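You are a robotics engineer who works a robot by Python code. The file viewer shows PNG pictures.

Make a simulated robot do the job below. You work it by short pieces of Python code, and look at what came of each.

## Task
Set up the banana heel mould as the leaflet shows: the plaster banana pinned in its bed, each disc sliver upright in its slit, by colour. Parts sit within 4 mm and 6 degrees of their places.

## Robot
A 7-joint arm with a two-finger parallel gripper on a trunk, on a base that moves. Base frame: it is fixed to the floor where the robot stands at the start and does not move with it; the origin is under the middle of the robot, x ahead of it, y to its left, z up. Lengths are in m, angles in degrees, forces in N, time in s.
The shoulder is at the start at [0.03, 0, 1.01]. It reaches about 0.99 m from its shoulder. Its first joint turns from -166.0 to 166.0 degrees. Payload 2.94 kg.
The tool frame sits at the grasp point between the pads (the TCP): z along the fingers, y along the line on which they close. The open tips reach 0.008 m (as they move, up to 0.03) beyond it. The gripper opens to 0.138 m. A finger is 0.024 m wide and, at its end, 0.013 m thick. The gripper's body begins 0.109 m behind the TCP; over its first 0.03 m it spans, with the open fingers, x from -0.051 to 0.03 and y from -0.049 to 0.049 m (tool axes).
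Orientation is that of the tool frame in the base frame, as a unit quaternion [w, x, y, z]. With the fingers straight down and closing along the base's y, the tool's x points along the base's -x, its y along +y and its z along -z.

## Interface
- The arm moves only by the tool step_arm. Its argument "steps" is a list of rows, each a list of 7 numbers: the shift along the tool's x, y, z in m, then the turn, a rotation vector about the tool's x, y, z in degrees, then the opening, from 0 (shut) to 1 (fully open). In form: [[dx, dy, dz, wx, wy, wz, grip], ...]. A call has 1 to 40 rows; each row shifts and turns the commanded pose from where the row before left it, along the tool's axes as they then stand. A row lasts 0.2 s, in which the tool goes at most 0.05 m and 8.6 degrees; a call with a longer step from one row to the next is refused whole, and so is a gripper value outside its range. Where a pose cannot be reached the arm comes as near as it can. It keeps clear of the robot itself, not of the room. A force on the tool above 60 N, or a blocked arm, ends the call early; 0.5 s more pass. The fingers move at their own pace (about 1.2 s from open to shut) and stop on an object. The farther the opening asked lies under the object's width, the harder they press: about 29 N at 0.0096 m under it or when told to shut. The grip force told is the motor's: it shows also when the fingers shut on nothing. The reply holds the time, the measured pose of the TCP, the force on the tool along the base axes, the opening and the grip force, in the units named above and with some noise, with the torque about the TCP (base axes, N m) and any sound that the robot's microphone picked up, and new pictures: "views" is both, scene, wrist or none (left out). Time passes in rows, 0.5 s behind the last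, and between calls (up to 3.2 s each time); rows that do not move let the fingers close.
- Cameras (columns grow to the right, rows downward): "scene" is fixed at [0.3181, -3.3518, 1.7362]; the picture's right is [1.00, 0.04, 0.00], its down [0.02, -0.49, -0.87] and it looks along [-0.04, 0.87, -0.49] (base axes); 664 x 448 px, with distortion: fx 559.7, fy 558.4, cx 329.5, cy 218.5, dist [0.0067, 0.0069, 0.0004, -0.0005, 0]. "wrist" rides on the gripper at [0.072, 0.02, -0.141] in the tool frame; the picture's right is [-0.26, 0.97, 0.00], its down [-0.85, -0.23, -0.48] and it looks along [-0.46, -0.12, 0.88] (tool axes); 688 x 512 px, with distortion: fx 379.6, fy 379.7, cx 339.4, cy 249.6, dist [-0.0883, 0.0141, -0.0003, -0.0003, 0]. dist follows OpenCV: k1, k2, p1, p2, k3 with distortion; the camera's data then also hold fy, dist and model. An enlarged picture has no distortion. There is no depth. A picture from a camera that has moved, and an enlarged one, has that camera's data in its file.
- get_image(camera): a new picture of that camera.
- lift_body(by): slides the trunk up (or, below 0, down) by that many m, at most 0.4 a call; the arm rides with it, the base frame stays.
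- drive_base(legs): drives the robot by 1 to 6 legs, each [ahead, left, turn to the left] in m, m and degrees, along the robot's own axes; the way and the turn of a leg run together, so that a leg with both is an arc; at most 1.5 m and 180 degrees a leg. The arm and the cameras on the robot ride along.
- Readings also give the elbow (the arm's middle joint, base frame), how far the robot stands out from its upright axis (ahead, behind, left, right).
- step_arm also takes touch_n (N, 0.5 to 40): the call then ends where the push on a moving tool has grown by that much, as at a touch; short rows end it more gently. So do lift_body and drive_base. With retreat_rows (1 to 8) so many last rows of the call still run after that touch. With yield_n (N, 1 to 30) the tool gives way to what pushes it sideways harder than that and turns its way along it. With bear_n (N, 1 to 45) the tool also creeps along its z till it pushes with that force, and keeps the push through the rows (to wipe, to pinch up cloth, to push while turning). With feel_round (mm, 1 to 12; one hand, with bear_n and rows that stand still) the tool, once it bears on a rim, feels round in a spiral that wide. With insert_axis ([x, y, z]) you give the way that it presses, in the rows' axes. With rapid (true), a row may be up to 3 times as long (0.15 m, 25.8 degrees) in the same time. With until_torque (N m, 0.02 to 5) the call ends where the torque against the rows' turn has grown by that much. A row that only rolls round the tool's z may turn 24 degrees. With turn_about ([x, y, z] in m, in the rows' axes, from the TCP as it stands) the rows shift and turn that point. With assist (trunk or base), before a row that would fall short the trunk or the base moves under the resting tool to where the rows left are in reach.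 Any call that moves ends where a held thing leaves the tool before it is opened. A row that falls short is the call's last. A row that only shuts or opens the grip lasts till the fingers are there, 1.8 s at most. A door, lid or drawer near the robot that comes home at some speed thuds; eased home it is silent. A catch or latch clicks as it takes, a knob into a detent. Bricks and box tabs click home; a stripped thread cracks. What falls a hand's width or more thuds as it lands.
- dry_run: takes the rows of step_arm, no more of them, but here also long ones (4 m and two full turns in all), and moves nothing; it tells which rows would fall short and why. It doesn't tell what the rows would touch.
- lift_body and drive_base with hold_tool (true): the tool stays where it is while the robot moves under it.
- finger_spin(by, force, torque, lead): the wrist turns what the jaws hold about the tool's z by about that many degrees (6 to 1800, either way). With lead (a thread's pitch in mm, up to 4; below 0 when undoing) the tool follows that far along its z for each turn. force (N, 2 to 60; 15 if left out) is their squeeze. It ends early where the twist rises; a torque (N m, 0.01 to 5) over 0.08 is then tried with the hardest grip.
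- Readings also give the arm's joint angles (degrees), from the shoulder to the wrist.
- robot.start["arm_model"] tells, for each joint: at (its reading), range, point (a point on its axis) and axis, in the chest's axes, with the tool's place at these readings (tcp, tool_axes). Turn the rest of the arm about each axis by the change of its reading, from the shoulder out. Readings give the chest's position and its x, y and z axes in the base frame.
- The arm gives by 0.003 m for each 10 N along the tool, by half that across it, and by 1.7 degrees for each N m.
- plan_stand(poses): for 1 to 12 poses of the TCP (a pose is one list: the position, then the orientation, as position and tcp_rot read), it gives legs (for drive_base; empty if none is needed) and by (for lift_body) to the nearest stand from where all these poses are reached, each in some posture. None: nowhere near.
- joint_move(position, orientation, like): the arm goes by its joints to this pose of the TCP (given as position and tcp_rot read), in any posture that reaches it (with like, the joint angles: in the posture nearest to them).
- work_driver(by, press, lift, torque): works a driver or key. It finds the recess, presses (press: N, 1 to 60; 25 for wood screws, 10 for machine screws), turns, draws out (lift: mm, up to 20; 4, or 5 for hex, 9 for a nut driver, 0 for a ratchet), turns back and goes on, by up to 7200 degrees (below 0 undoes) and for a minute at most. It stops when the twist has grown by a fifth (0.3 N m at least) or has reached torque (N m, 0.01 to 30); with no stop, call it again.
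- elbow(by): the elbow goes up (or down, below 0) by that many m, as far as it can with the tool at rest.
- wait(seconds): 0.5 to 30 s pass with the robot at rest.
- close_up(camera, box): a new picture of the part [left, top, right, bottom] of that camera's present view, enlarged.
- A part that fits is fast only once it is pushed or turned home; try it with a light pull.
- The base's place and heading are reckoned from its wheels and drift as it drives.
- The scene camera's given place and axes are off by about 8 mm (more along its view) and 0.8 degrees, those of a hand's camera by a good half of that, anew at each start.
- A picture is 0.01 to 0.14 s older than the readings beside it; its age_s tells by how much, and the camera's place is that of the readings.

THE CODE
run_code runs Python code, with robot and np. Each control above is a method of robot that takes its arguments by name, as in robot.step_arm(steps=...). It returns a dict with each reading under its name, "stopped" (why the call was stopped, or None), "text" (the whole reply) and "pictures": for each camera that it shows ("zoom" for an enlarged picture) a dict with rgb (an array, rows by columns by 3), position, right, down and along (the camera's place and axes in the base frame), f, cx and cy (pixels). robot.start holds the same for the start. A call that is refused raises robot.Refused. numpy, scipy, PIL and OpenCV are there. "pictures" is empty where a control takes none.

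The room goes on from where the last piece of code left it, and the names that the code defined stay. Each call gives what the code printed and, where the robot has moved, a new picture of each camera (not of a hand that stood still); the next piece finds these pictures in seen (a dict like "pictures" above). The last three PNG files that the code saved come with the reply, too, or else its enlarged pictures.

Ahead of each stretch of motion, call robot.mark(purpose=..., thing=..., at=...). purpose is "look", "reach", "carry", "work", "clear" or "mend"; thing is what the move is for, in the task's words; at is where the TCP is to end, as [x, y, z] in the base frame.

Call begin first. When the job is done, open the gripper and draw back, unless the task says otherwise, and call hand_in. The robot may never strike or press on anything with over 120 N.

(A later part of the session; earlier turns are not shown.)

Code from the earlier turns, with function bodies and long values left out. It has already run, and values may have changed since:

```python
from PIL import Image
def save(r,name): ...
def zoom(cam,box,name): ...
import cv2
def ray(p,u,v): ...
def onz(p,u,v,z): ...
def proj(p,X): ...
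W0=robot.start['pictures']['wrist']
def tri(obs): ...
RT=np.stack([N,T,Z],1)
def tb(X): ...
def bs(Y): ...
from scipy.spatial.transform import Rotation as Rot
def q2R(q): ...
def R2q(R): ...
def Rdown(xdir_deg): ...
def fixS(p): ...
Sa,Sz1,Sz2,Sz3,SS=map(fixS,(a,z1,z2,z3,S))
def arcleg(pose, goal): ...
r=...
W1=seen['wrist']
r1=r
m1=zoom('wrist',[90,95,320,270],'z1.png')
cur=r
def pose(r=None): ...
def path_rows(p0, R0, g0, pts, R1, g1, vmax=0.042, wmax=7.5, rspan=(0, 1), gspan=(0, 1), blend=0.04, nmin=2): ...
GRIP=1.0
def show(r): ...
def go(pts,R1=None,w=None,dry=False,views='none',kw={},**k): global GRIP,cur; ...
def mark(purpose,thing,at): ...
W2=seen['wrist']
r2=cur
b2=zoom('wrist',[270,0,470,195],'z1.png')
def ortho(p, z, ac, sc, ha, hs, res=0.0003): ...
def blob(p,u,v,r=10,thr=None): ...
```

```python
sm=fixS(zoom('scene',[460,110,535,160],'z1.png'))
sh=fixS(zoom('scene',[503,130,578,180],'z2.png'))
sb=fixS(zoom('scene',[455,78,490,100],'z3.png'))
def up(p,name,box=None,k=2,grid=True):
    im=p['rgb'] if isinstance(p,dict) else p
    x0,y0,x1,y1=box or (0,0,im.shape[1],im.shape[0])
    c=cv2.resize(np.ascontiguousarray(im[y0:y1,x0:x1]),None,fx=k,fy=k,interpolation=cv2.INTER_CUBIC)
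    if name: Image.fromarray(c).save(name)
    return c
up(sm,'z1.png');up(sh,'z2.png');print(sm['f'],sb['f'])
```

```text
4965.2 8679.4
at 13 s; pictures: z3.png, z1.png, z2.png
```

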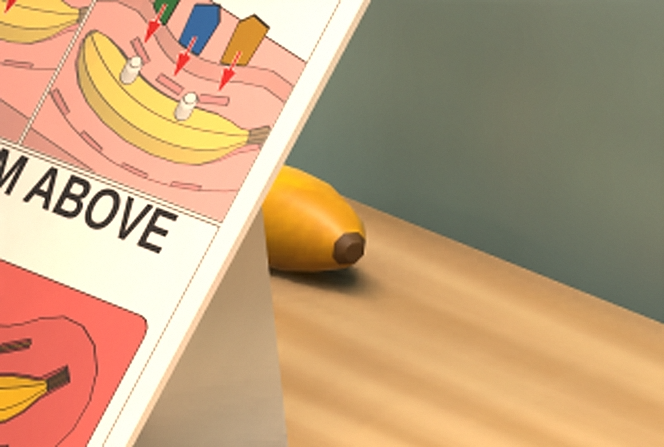

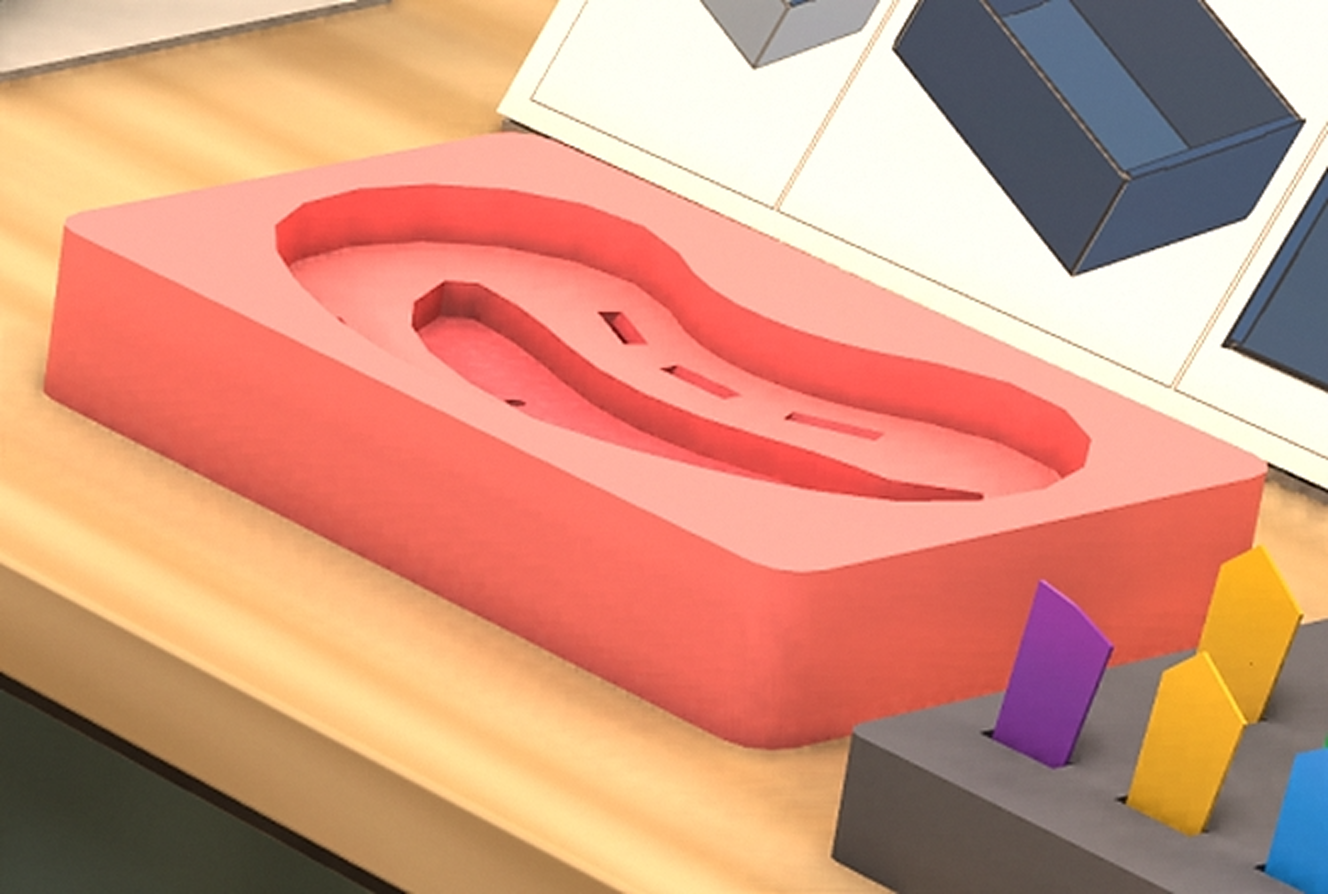

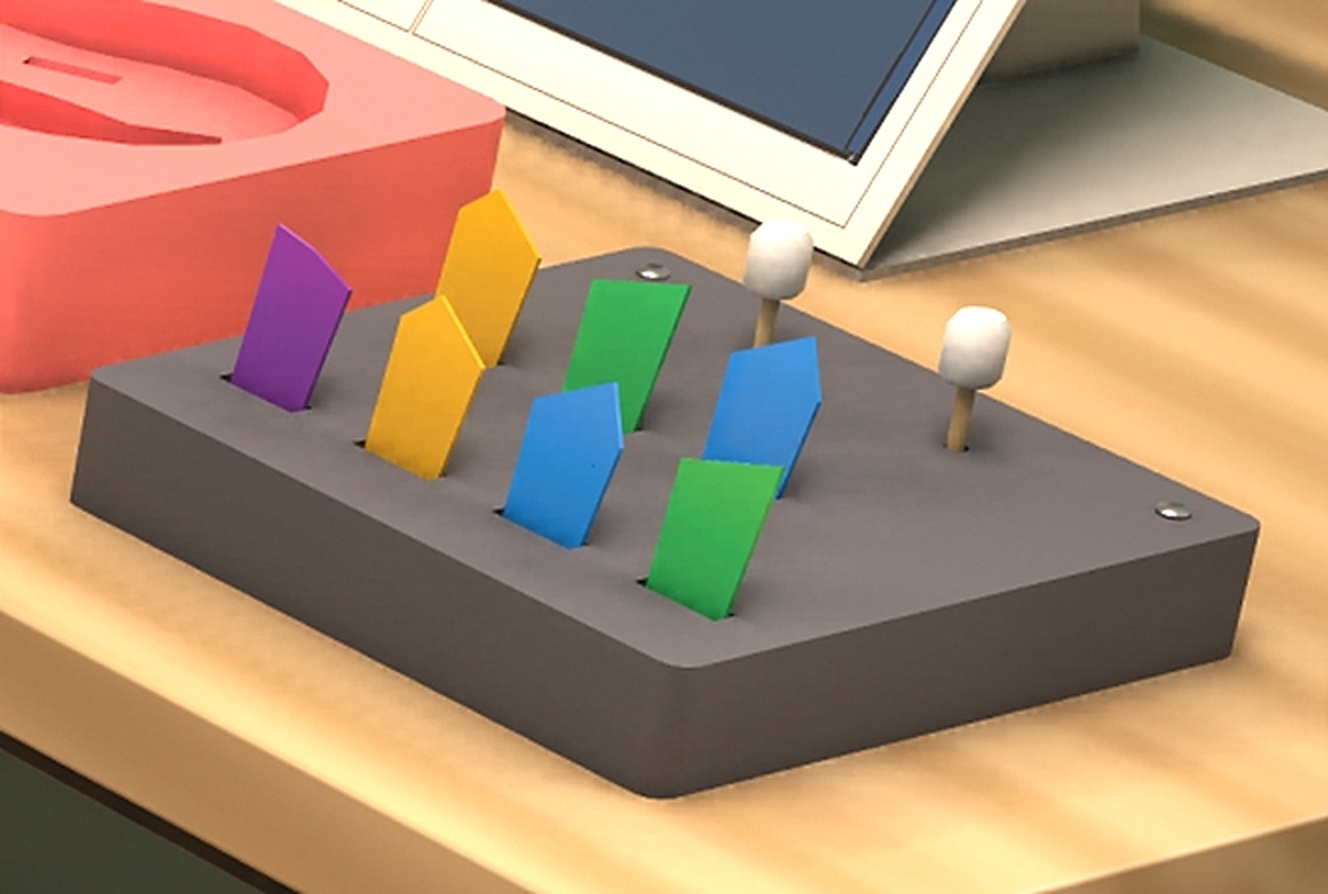

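```python
def vh(p,uvb,zb,vt,k=2):
    X=onz(p,uvb[0]/k,uvb[1]/k,zb);d=(proj(p,X+[0,0,0.02])-proj(p,X))[0]/0.02
    return tb(X),round((vt-uvb[1])/k/d[1],4)
print('mould',vh(sm,(44,390),0.8,224),vh(sm,(770,749),0.8,573))
print('cavity',vh(sm,(410,240),0.83,185))
print('bed',vh(sm,(440,316),0.82,282))
print('holder',vh(sh,(660,798),0.8,667),vh(sh,(70,500),0.8,376))
print('purple',vh(sh,(230,380),0.83,224),vh(sh,(303,410),0.83,290))
print('yellow',vh(sh,(400,462),0.83,295),vh(sh,(440,478),0.83,366))
print('blue',vh(sh,(560,540),0.83,382),vh(sh,(502,515),0.83,399),vh(sh,(580,547),0.83,445))
print('green',vh(sh,(645,585),0.83,459),vh(sh,(725,619),0.83,466))
print('pin',vh(sh,(957,449),0.83,386),vh(sh,(957,449),0.83,314))
print('banana',vh(sb,(280,262),0.8,175,k=1))
print('width',np.linalg.norm(onz(b2,337,292,0.815)-onz(b2,415,280,0.815)))
print(tb(onz(b2,337,292,0.815)),tb(onz(b2,415,280,0.815)))
Image.fromarray(ortho(b2,0.815,0.73,-0.61,0.08,0.11)).save('z1.png')
Image.fromarray(ortho(m1,0.83,0.42,-1.29,0.11,0.15)).save('z2.png')
```

```text
mould (array([ 0.3214, -1.1579,  0.8   ]), np.float64(0.046)) (array([ 0.3248, -1.4304,  0.8   ]), np.float64(0.0457))
cavity (array([ 0.4248, -1.1744,  0.83  ]), np.float64(0.0152))
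bed (array([ 0.4131, -1.2022,  0.82  ]), np.float64(0.0094))
holder (array([ 0.2948, -1.6728,  0.8   ]), np.float64(0.0318)) (array([ 0.293 , -1.4868,  0.8   ]), np.float64(0.0316))
purple (array([ 0.3233, -1.5006,  0.83  ]), np.float64(0.0393)) (array([ 0.3257, -1.5219,  0.83  ]), np.float64(0.0301))
yellow (array([ 0.3238, -1.5553,  0.83  ]), np.float64(0.0415)) (array([ 0.3254, -1.5664,  0.83  ]), np.float64(0.0277))
blue (array([ 0.324 , -1.6053,  0.83  ]), np.float64(0.0387)) (array([ 0.3226, -1.5888,  0.83  ]), np.float64(0.0285)) (array([ 0.3252, -1.6103,  0.83  ]), np.float64(0.025))
green (array([ 0.3227, -1.6327,  0.83  ]), np.float64(0.0307)) (array([ 0.3248, -1.6546,  0.83  ]), np.float64(0.037))
pin (array([ 0.4447, -1.6073,  0.83  ]), np.float64(0.0157)) (array([ 0.4447, -1.6073,  0.83  ]), np.float64(0.0336))
banana (array([ 0.7598, -0.6645,  0.8   ]), np.float64(0.0322))
width 0.03538393917814687
[ 0.7383 -0.6089  0.815 ] [ 0.7708 -0.5949  0.815 ]
at 13 s; pictures: z1.png, z2.png
```

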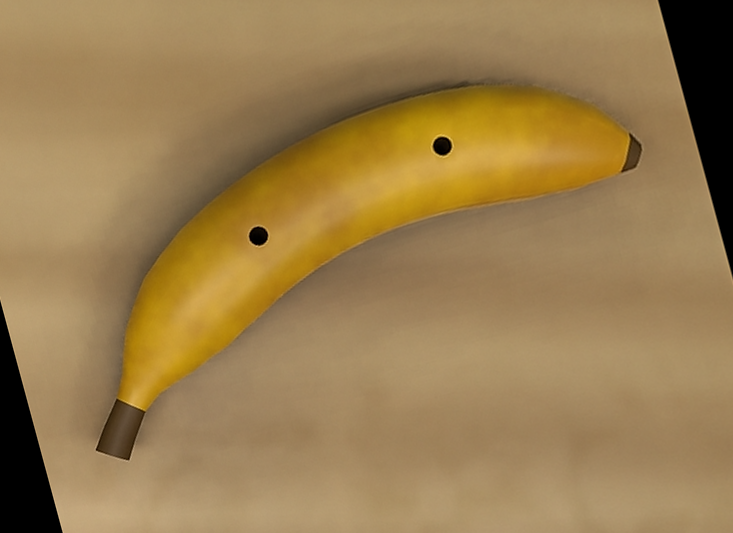

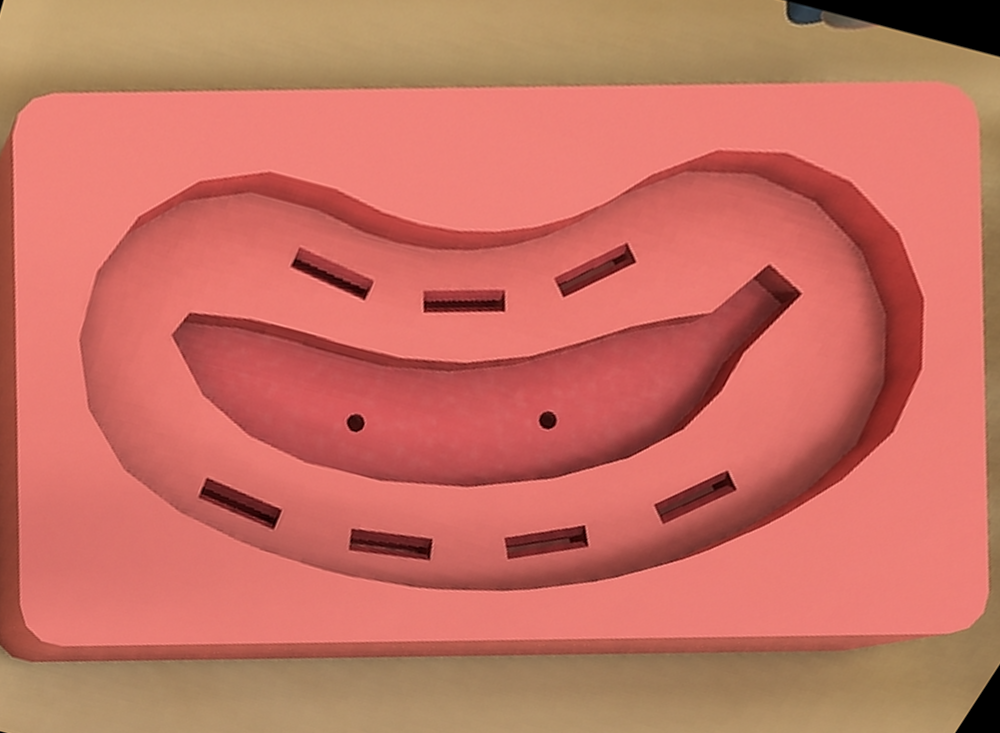

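```python
fl=zoom('wrist',[150,225,300,400],'z1.png')
fr=zoom('wrist',[395,175,555,345],'z2.png')
up(fl,'z1.png');up(fr,'z2.png')
A_=up(W0,None,(70,255,220,455),5);B_=up(W0,None,(480,170,630,370),5)
Image.fromarray(np.hstack([A_,B_])).save('z3.png')
def camR(p): return np.stack([p['right'],p['down'],p['along']],1).astype(float)
for p,rr in[(W0,robot.start),(W1,r1),(W2,r2),(fl,r2),(fr,r2),(b2,r2)]:
    P,R=pose(rr);print(R.T@(np.array(p['position'])-P),(R.T@camR(p)).T.ravel())
print(fl['f'],fl['cx'],fl['cy'])
```

```text
[ 0.0712  0.0201 -0.1436] [-0.2614  0.9652 -0.0005 -0.8493 -0.2302 -0.4752 -0.4587 -0.1238  0.8799]
[ 0.0721  0.0178 -0.1432] [-0.264   0.9645 -0.0017 -0.8476 -0.2329 -0.4768 -0.4603 -0.1246  0.879 ]
[ 0.071   0.0198 -0.1417] [-0.2624  0.9649 -0.0002 -0.8482 -0.2308 -0.4766 -0.46   -0.1248  0.8791]
[ 0.071   0.0198 -0.1417] [-0.2624  0.9649 -0.0002 -0.8482 -0.2308 -0.4766 -0.46   -0.1248  0.8791]
[ 0.071   0.0198 -0.1417] [-0.2624  0.9649 -0.0002 -0.8482 -0.2308 -0.4766 -0.46   -0.1248  0.8791]
[ 0.071   0.0198 -0.1417] [-0.2624  0.9649 -0.0002 -0.8482 -0.2308 -0.4766 -0.46   -0.1248  0.8791]
1068.4 675.7 70.5
at 13 s; pictures: z1.png, z2.png, z3.png
```

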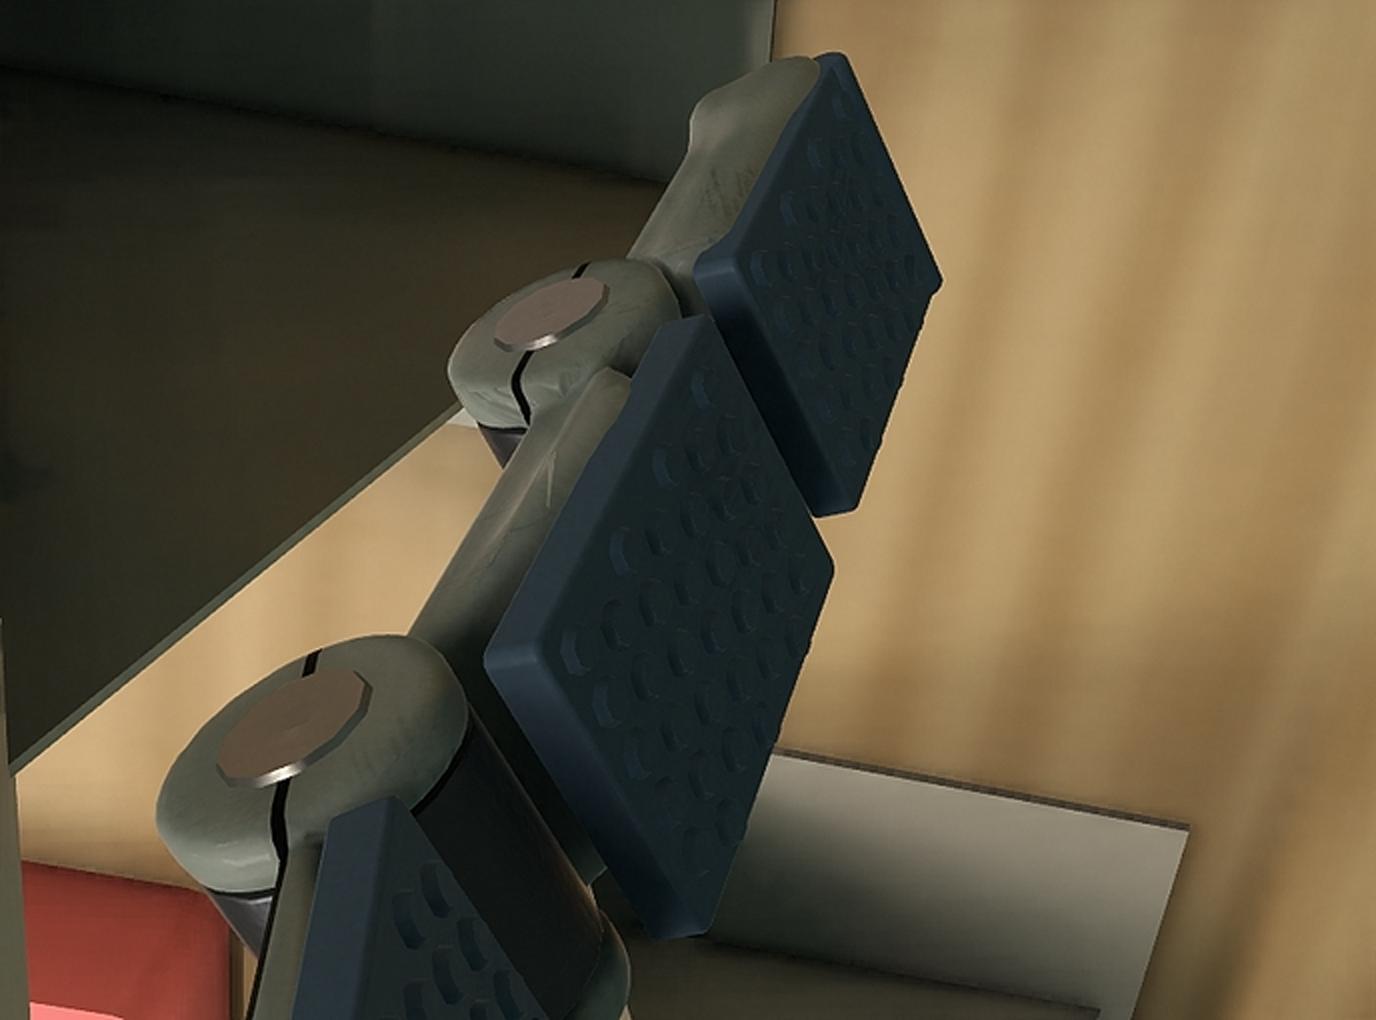

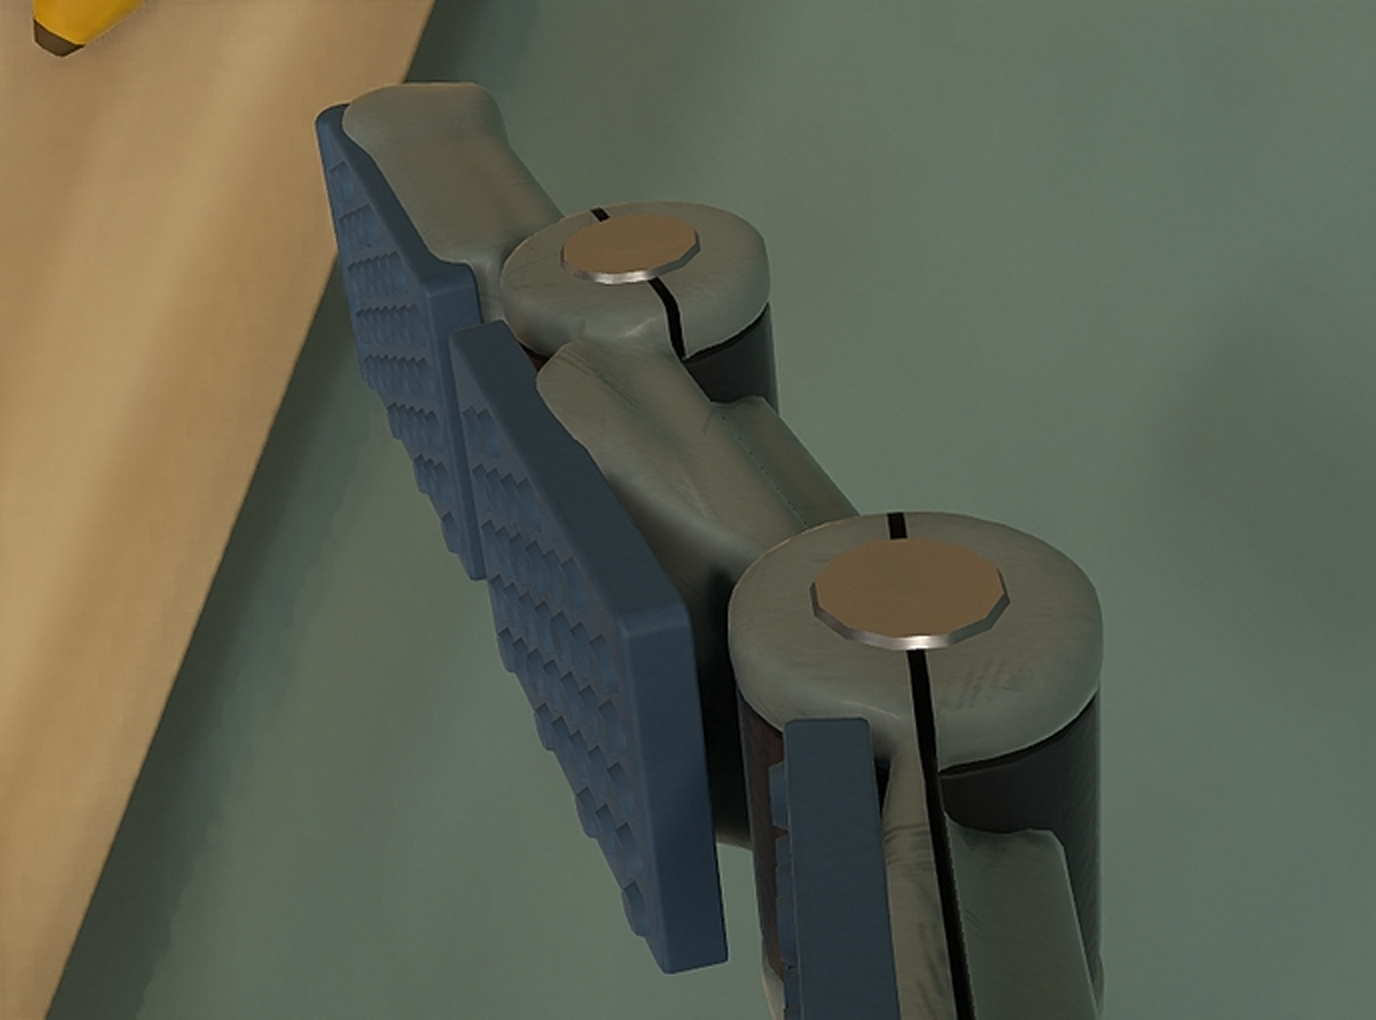

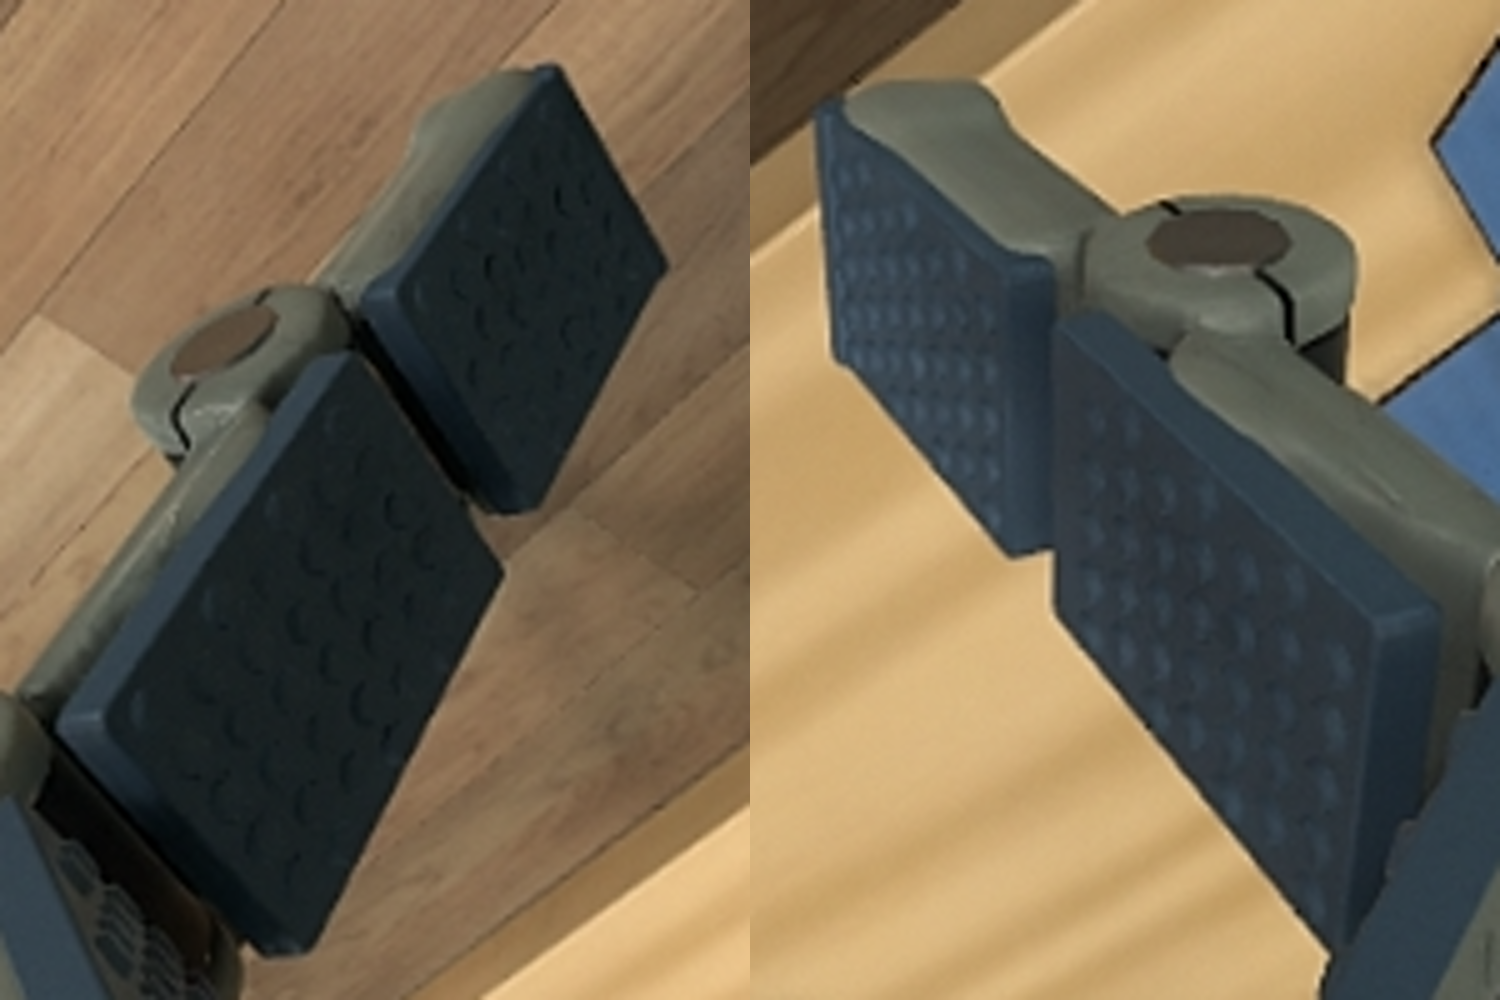

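```python
for i in range(3):
    x=robot.get_image(camera='wrist');p=x['pictures']['wrist'];print(x.keys() if i==0 else '',x.get('position'),p['position'],p['right'],p['along'])
for i in range(3):
    x=robot.wait(seconds=0.5);p=robot.get_image(camera='wrist')['pictures']['wrist']
    print(x['time_s'],x['position'],x['tcp_rot'],x['width'],x['joint angles'],x['chest position'],'\n   ',p['position'],p['right'],p['along'],np.round(blob(p,378,80,6),2))
```

```text
dict_keys(['stopped', 'text', 'taken', 'pictures']) None [ 0.8752 -0.1539  1.2636] [ 0.7188  0.6952 -0.0008] [ 0.3299 -0.3419 -0.8799]
 None [ 0.8752 -0.1539  1.2636] [ 0.7188  0.6952 -0.0008] [ 0.3299 -0.3419 -0.8799]
 None [ 0.8752 -0.1539  1.2636] [ 0.7188  0.6952 -0.0008] [ 0.3299 -0.3419 -0.8799]
13.6 [0.9258, -0.2067, 1.122] [-0.001, 0.265, 0.964, 0.001] 0.0794 [-1.6, 45.0, 11.6, 59.0, -8.3, 76.8, 72.2] [0.4014, -0.5984, 1.2101] 
    [ 0.8752 -0.1537  1.2637] [ 0.7182  0.6958 -0.0003] [ 0.3304 -0.3412 -0.88  ] [376.85  79.96   4.95]
14.1 [0.9258, -0.2068, 1.122] [-0.001, 0.265, 0.964, 0.001] 0.0794 [-1.6, 45.0, 11.6, 59.0, -8.3, 76.8, 72.2] [0.4014, -0.5984, 1.2101] 
    [ 0.8751 -0.1537  1.2637] [ 0.7182  0.6958 -0.0002] [ 0.3304 -0.3412 -0.88  ] [376.87  79.94   4.96]
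14.6 [0.9258, -0.2068, 1.122] [-0.001, 0.265, 0.964, 0.001] 0.0794 [-1.6, 45.0, 11.6, 59.0, -8.3, 76.8, 72.2] [0.4014, -0.5984, 1.2101] 
    [ 0.8752 -0.1537  1.2637] [ 0.7182  0.6958 -0.0003] [ 0.3304 -0.3412 -0.88  ] [376.87  79.89   4.91]
at 15 s; pictures: scene, wrist
```

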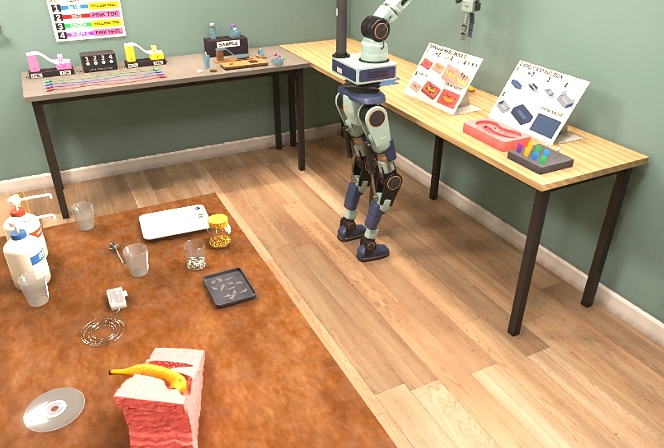

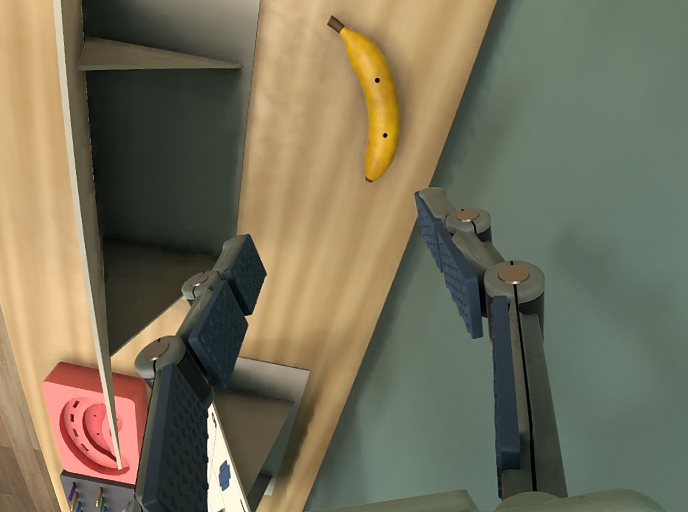

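```python
from scipy.optimize import least_squares
cur=x;W2=seen['wrist'];r2=cur
b2=zoom('wrist',[270,0,470,195],'b2.jpg')
def orth(M):
    U,_,V=np.linalg.svd(M);return U@V
RC0=orth(np.array([[-0.2622,0.9650,0],[-0.8484,-0.2305,-0.4765],[-0.4598,-0.1249,0.8792]]).T);PC0=np.array([0.072,0.02,-0.141])
def nrm(p,u,v):
    q=dict(p);q.update(position=np.zeros(3),right=np.eye(3)[0],down=np.eye(3)[1],along=np.eye(3)[2]);d=ray(q,u,v)[1];return d[:2]/d[2]
u2=lambda p,u,v:nrm(p,(u+.5)/2-.5,(v+.5)/2-.5)
u5l=lambda u,v:nrm(W0,70+(u+.5)/5-.5,255+(v+.5)/5-.5);u5r=lambda u,v:nrm(W0,480+(u-750+.5)/5-.5,170+(v+.5)/5-.5)
FO=[]  # state, side, level, xsign, obs
for lv,xs,l,rr in[(0,1,(846,52),(315,112)),(0,-1,(944,281),(362,378)),(1,1,(733,262),(426,287)),(1,-1,(856,513),(470,580)),(2,1,(707,313),(449,335)),(2,-1,(836,570),None),(3,1,(537,660),(622,630)),(3,-1,(708,935),(667,974)),(4,1,(551,310),(630,243)),(5,1,(293,722),(910,588))]:
    FO.append((0,-1,lv,xs,u2(fl,*l)))
    if rr:FO.append((0,1,lv,xs,u2(fr,*rr)))
for lv,xs,l,rr in[(0,1,(555,62),(815,103)),(0,-1,(669,265),(833,357)),(1,1,(395,287),(1005,280)),(1,-1,(533,512),(1012,558)),(2,1,(349,350),(1056,322)),(2,-1,(505,573),(1053,610)),(3,1,(102,720),(1378,630)),(3,-1,(308,955),None),(4,1,(223,340),(1219,236))]:
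    FO.append((1,-1,lv,xs,u5l(*l)))
    if rr:FO.append((1,1,lv,xs,u5r(*rr)))
def fres(x):
    pc=PC0+x[:3];Rc=Rot.from_rotvec(x[3:6]).as_matrix()@RC0
    zt=[x[6],x[7]];dz=np.r_[0,x[8:13]];hw=[x[13],x[13],x[14],x[14],x[15],x[16]];dy=[x[17],x[17],x[18],x[18],x[19],x[20]];ww=[0.0794,0.138];tilt=[x[21],x[22]]
    out=[]
    for st,sd,lv,xs,ob in FO:
        X=np.array([xs*hw[lv],sd*(ww[st]/2+dy[lv]+tilt[st]*dz[lv]),zt[st]-dz[lv]]);c=Rc.T@(X-pc);out+=list((c[:2]/c[2]-ob)*380/0.5)
    out+=list(x[:3]/0.004)+list(x[3:6]/0.008)+[(x[7]-0.008)/0.001,(x[13]-0.012)/0.001,x[17]/0.0007,x[21]/0.02,x[22]/0.02]
    return np.array(out)
x0=np.r_[np.zeros(6),0.024,0.008,0.03,0.035,0.07,0.03,0.07,0.012,0.012,0.014,0.014,0,0,0.01,0.01,0,0]
sol=least_squares(fres,x0,x_scale=0.001);XF=sol.x
print(XF*1000);print(np.sqrt(np.diag(np.linalg.inv(sol.jac.T@sol.jac)))*1000);print(np.sqrt(np.mean(sol.fun**2)),sol.fun.round(1))
```

```text
[ 6.2099  1.9528  5.2072 -1.9043 -7.8689 -2.9803 25.6748  7.6746 32.7053
 39.4239 72.434  36.2354 75.9207 11.7091 11.4653 13.04   13.0237  0.0063
 -0.0266 12.3365 12.0813 29.2862 25.    ]
[0.5015 0.2968 1.1538 1.3693 2.8813 1.0882 0.9853 0.9709 0.2704 0.2934
 0.4074 0.5058 0.6421 0.0774 0.079  0.254  0.3613 0.2375 0.2746 0.3586
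 0.4498 2.9766 3.9143]
0.9017679355303653 [-1.4 -0.3  0.2  0.6 -1.7 -1.1  0.3 -1.4  0.7 -0.7 -1.9  0.3  0.1 -0.2
 -0.3  1.7  0.9  1.  -0.5  0.5 -0.4 -0.5 -0.1 -2.2  0.7  0.1 -1.2  0.2
  0.1  0.9 -0.7  0.2 -0.1  0.8  0.1  0.4 -0.1 -0.3  0.5 -0.2  0.8  1.
 -0.9 -0.4  1.2 -1.4 -0.5  1.6  0.1 -1.9  1.8  0.2 -0.6  1.3  2.6  0.6
 -0.9  0.7 -0.4 -0.2  0.7  0.8 -0.4  0.3  0.5 -1.3  0.   0.2  0.  -0.7
 -0.1 -0.1  1.6  0.5  1.3 -0.2 -1.  -0.4 -0.3 -0.3  0.   1.5  1.3]
at 15 s; pictures: 047_zoom.png
```

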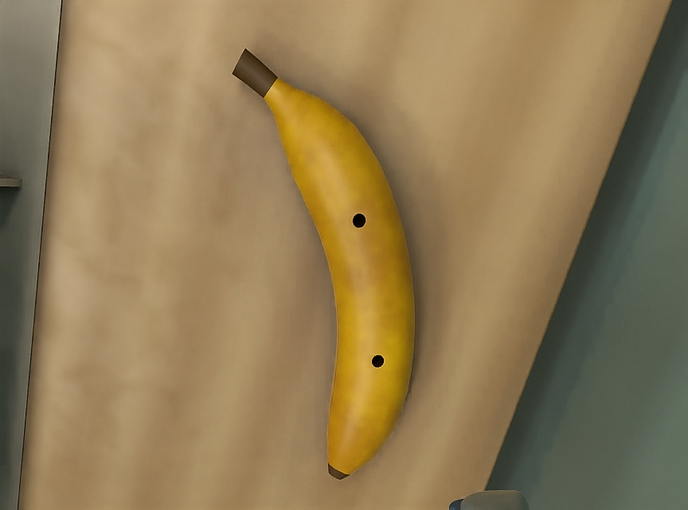

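```python
CAL=XF[:6].copy()
def toolpose(p):
    Rt=orth(camR(p))@RC0.T;return np.array(p['position'])-Rt@PC0,Rt
def fixW(p,cal=None):
    cal=CAL if cal is None else cal
    P,Rt=toolpose(p);q=dict(p)
    Rc=Rt@Rot.from_rotvec(cal[3:6]).as_matrix()@RC0
    q.update(position=P+Rt@(PC0+cal[:3]),right=Rc[:,0],down=Rc[:,1],along=Rc[:,2]);return q
def intool(p,cal=None):
    cal=CAL if cal is None else cal
    q=dict(p);Rc=Rot.from_rotvec(cal[3:6]).as_matrix()@RC0
    q.update(position=PC0+cal[:3],right=Rc[:,0],down=Rc[:,1],along=Rc[:,2]);return q
hb2=[blob(b2,359,220,12),blob(b2,378,361,12)]
h=[tb(onz(fixW(b2),u,v,0.83)) for u,v,_ in hb2];print(h,np.linalg.norm(h[0]-h[1]))
hd=np.degrees(np.arctan2(*(h[0]-h[1])[[1,0]]));mid=(h[0]+h[1])/2;print(hd,mid)
yv=np.array([np.cos(np.radians(hd-90)),np.sin(np.radians(hd-90)),0])
e=[tb(onz(fixW(b2),335.5,292,0.815)),tb(onz(fixW(b2),413,280,0.815))];print([(q-mid)@yv for q in e])
gp=mid+yv*0.003;gp[2]=0.895
go([gp+[0,0,0.1],gp],Rdown(hd),w=0.06,dry=True,blend=0.08)
print('wall at floor',tb(onz(SS,640,332,0)),tb(onz(SS,560,276,0)))
```

```text
[array([ 0.7379, -0.5728,  0.83  ]), array([ 0.7639, -0.6255,  0.83  ])] 0.058719557702270185
116.3157345001275 [ 0.7509 -0.5992  0.83  ]
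[np.float64(-0.013258907686732982), np.float64(0.021527686787437227)]
9 every row is in reach
wall at floor [ 0.836  -1.9496  0.    ] [ 0.8486 -1.4591  0.    ]
at 15 s; pictures: scene, wrist
```

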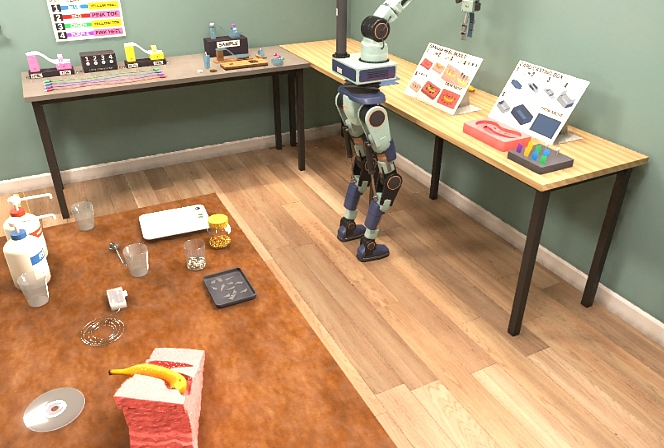

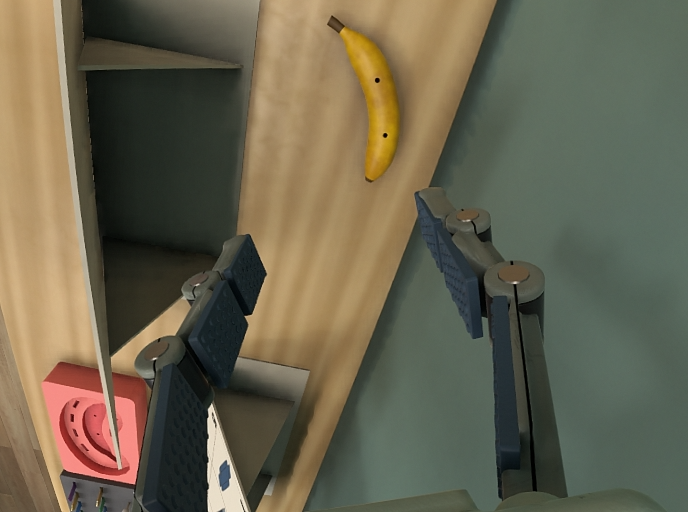

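```python
go([gp+[0,0,0.1],gp],Rdown(hd),w=0.06,blend=0.08,vmax=0.03)
def look(box=None,name=None,settle=True):
    global cur
    if settle: cur=robot.wait(seconds=0.5)
    p=robot.get_image(camera='wrist')['pictures']['wrist'] if box is None else robot.close_up(camera='wrist',box=box)['pictures']['zoom']
    p['rd']=cur
    if name: Image.fromarray(p['rgb']).save(name)
    return p
W3=look();show(cur);print(tb(toolpose(W3)[0]))
sc=zoom('scene',[330,0,560,150],'z1.png')
```

```text
t 17.3 stop None pos [ 0.7527 -0.5995  0.8949] xhead 115.83 z [-0.0016 -0.007  -1.    ] F [ 0.1  0.5 -1.6] M [0.04 0.   0.02] w 0.0605 0.0
   q [-6.6, 70.1, 7.5, 48.2, -8.4, 62.2, 77.8] elbow [ 0.4407 -0.6678  1.3004]
   > joints allow a turn about the tool's z of: [110.0, -270.0]
t 17.8 stop None pos [ 0.7529 -0.5995  0.8952] xhead 115.98 z [-0.0001 -0.0057 -1.    ] F [ 0.  -1.   0.7] M [-0.01  0.   -0.03] w 0.0605 0.1
   q [-6.6, 70.1, 7.5, 48.2, -8.4, 62.2, 77.8] elbow [ 0.4407 -0.6678  1.3004]
   > mean force: [0.14, -0.25, -0.13]
[ 0.7543 -0.5984  0.8971]
at 18 s; pictures: scene, wrist, z1.png
```

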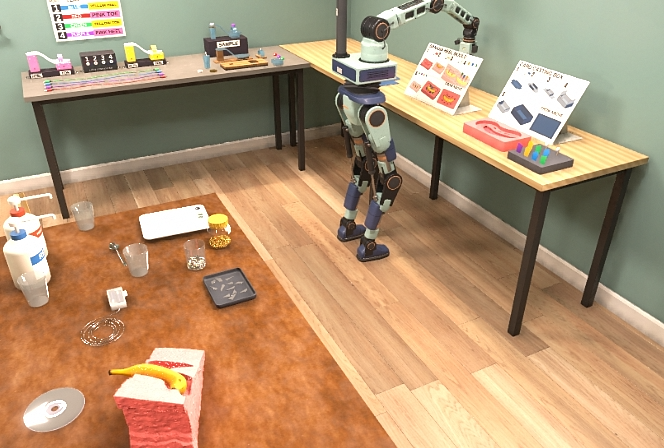

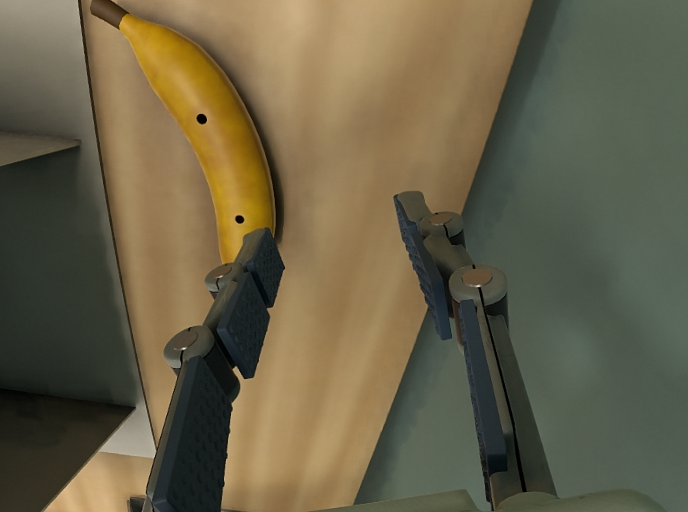

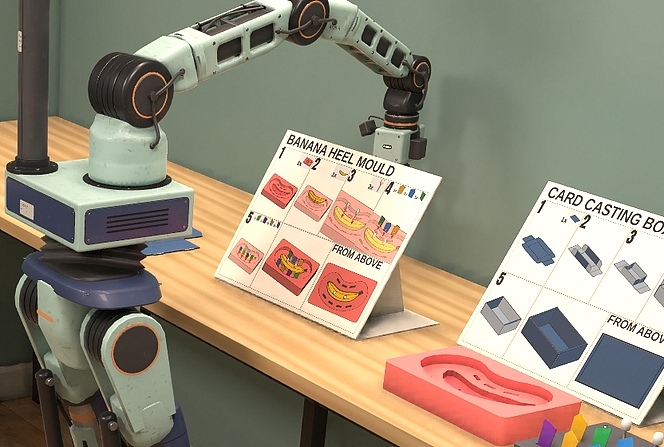

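```python
b3=look([60,0,380,280],'z1.png',settle=False)
F3=fixW(W3)
hb3=[blob(W3,202,119,9),blob(W3,239,219,9)]
h3=[tb(onz(F3,u,v,0.83)) for u,v,_ in hb3];print(hb3,h3,np.linalg.norm(h3[0]-h3[1]),np.degrees(np.arctan2(*(h3[0]-h3[1])[[1,0]])))
print('wall',tb(onz(F3,533,0,0.8)),tb(onz(F3,357,500,0.8)),'foot',tb(onz(F3,82,0,0.8)),tb(onz(F3,157,455,0.8)),tb(onz(F3,80,144,0.803)),tb(onz(F3,135,407,0.803)))
F2=fixW(W2)
print('wall',tb(onz(F2,496,0,0.8)),tb(onz(F2,431,180,0.8)),'foot',tb(onz(F2,260,0,0.8)),tb(onz(F2,238,230,0.8)),tb(onz(F2,241,66,0.803)))
print('stem',tb(onz(F3,93,5,0.815)))
```

```text
[(np.float64(201.30452934778796), np.float64(118.51208644704066), np.float64(10.125085860497544)), (np.float64(239.21785817935572), np.float64(218.96691496565734), np.float64(8.411933782867736))] [array([ 0.6763, -0.5653,  0.83  ]), array([ 0.7001, -0.6194,  0.83  ])] 0.05907309789236721 113.75137359640102
wall [ 0.8381 -0.4746  0.8   ] [ 0.85   -0.9739  0.8   ] foot [ 0.5986 -0.5191  0.8   ] [ 0.6208 -0.9296  0.8   ] [ 0.5916 -0.5998  0.803 ] [ 0.6068 -0.8477  0.803 ]
wall [ 0.8379 -0.462   0.8   ] [ 0.8426 -0.6679  0.8   ] foot [ 0.5993 -0.5299  0.8   ] [ 0.6177 -0.8014  0.8   ] [ 0.5913 -0.5987  0.803 ]
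stem [ 0.6134 -0.5206  0.815 ]
at 18 s; pictures: z1.png
```

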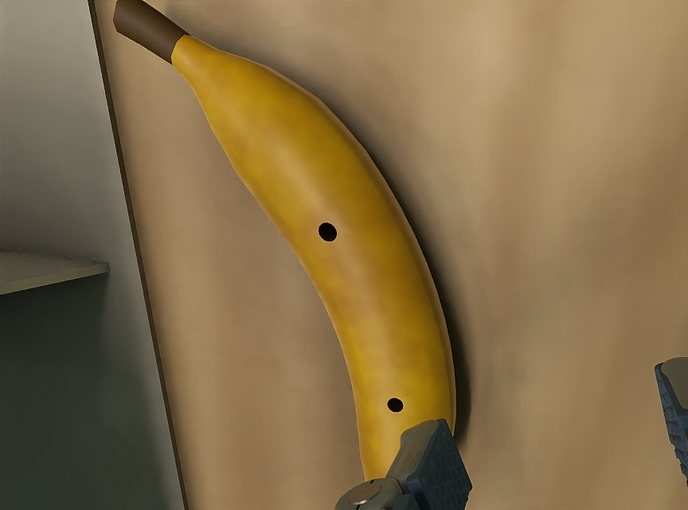

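```python
hd=np.degrees(np.arctan2(*(h3[0]-h3[1])[[1,0]]));mid=(h3[0]+h3[1])/2
def hv(d): return np.array([np.cos(np.radians(d)),np.sin(np.radians(d)),0])
gp=mid+hv(hd-90)*0.0035;gp[2]=0.875
mark('reach','plaster banana',[gp[0],gp[1],0.841])
go([gp+[0.005,0,0.015],gp],Rdown(hd),blend=0.03,vmax=0.025)
W4=look();print(tb(toolpose(W4)[0]),tb(cur['position']))
F4=fixW(W4)
pr=proj(F4,[bs(q) for q in h3]);print(pr)
hb4=[blob(W4,u,v,11) for u,v in pr];print(hb4)
for i in range(2):
    X,e=tri([(F3,*hb3[i][:2]),(F4,*hb4[i][:2])]);print(tb(X),e)
b4=look([170,20,490,300],'z1.png',settle=False)
```

```text
t 19.5 stop None pos [ 0.6927 -0.5915  0.8741] xhead 113.91 z [ 0.0059  0.0054 -1.    ] F [0.3 0.2 0.8] M [-0.01 -0.02  0.  ] w 0.0605 0.0
   q [-6.4, 61.0, 8.4, 71.3, -9.5, 48.0, 83.4] elbow [ 0.4194 -0.6714  1.3537]
   > joints allow a turn about the tool's z of: [120.0, -280.0]
[ 0.6917 -0.5899  0.8759] [ 0.693  -0.5917  0.8743]
[[312.49   168.5477]
 [342.5377 268.0334]]
[(np.float64(311.4871708871373), np.float64(167.65638101626698), np.float64(10.566545017492832)), (np.float64(341.71757640690197), np.float64(266.99286680951843), np.float64(8.661142092508499))]
[ 0.6757 -0.5657  0.828 ] [array([ 0.1, -0.2]), array([-0.1,  0.2])]
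[ 0.6997 -0.6203  0.8278] [array([ 0.1, -0.3]), array([-0.1,  0.3])]
at 20 s; pictures: scene, wrist, z1.png
```

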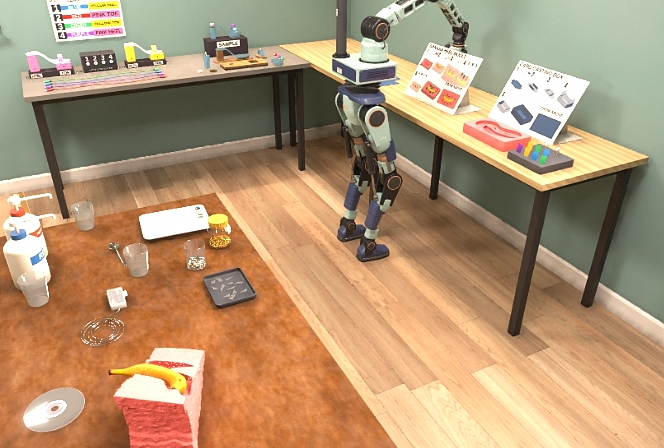

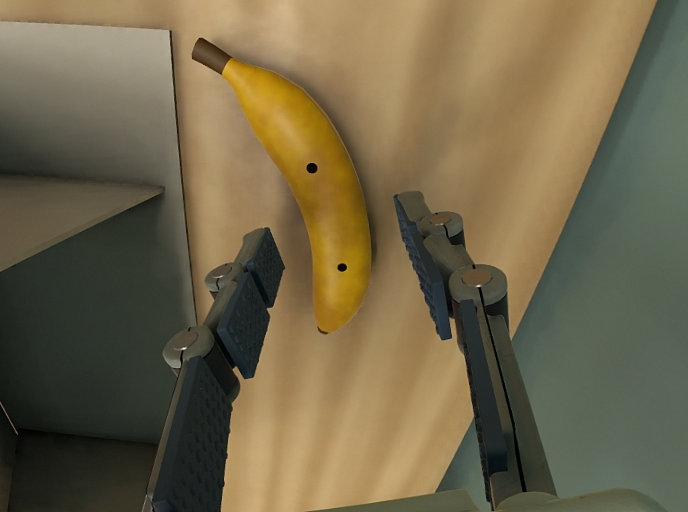

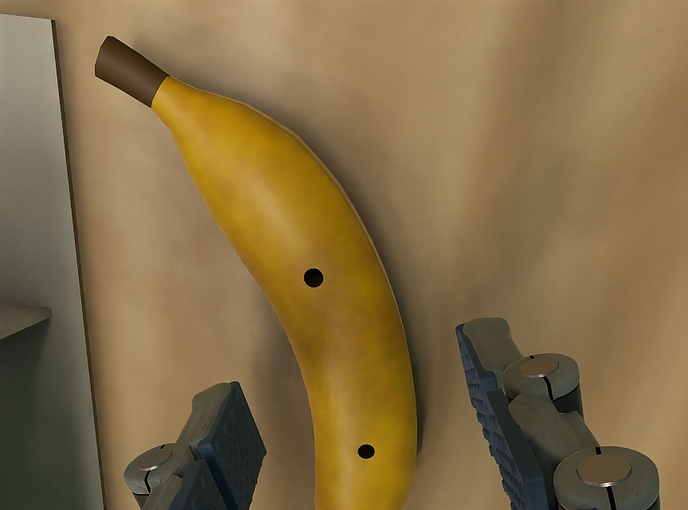

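```python
def fixR(p,cal=None):
    cal=CAL if cal is None else cal
    P,Rt=pose(p['rd']);q=dict(p)
    Rc=Rt@Rot.from_rotvec(cal[3:6]).as_matrix()@RC0
    q.update(position=P+Rt@(PC0+cal[:3]),right=Rc[:,0],down=Rc[:,1],along=Rc[:,2]);return q
W2['rd']=r2
for fx in(fixW,fixR):
    print(fx.__name__)
    X,e=tri([(fx(W2),240.5,66),(fx(W3),79.5,142),(fx(W4),163.5,186)]);print(tb(X),e)
    hh=[]
    for i in range(2):
        X,e=tri([(fx(W3),*hb3[i][:2]),(fx(W4),*hb4[i][:2])]);print(tb(X),e);hh.append(X)
    print(np.linalg.norm(hh[0]-hh[1]))
for p in (W2,W3,W4):
    P,R=toolpose(p);P2,R2=pose(p['rd']);print(tb(P-P2)*1000,np.degrees(tb(Rot.from_matrix(R@R2.T).as_rotvec())),tb(R[:,2]))
Image.fromarray(np.hstack([up(W2,None,(220,46,260,86),12),up(W3,None,(60,122,100,162),12),up(W4,None,(144,166,184,206),12)])).save('z1.png')
```

```text
fixW
[ 0.5897 -0.5989  0.7997] [array([-0.3, -0.3]), array([ 0.5, -1.2]), array([0.2, 1.7])]
[ 0.6757 -0.5657  0.828 ] [array([ 0.1, -0.2]), array([-0.1,  0.2])]
[ 0.6997 -0.6203  0.8278] [array([ 0.1, -0.3]), array([-0.1,  0.3])]
0.05965229162113797
fixR
[ 0.5917 -0.5979  0.8029] [array([0.8, 0.9]), array([ 0.6, -1.8]), array([-2.4,  0.7])]
[ 0.6774 -0.5645  0.836 ] [array([ 0.1, -0.2]), array([-0.1,  0.2])]
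[ 0.7001 -0.6168  0.835 ] [array([ 0.1, -0.3]), array([-0.1,  0.3])]
0.05708156998526332
[ 0.4429 -1.0599  0.5729] [-0.0714  0.0371  0.0361] [-0.0007  0.0016 -1.    ]
[1.4225 1.0993 1.8782] [0.0282 0.0038 0.0005] [-0.0002 -0.0052 -1.    ]
[-1.3791  1.7614  1.5999] [0.0447 0.0615 0.1889] [ 0.0048  0.0062 -1.    ]
at 20 s; pictures: z1.png
```

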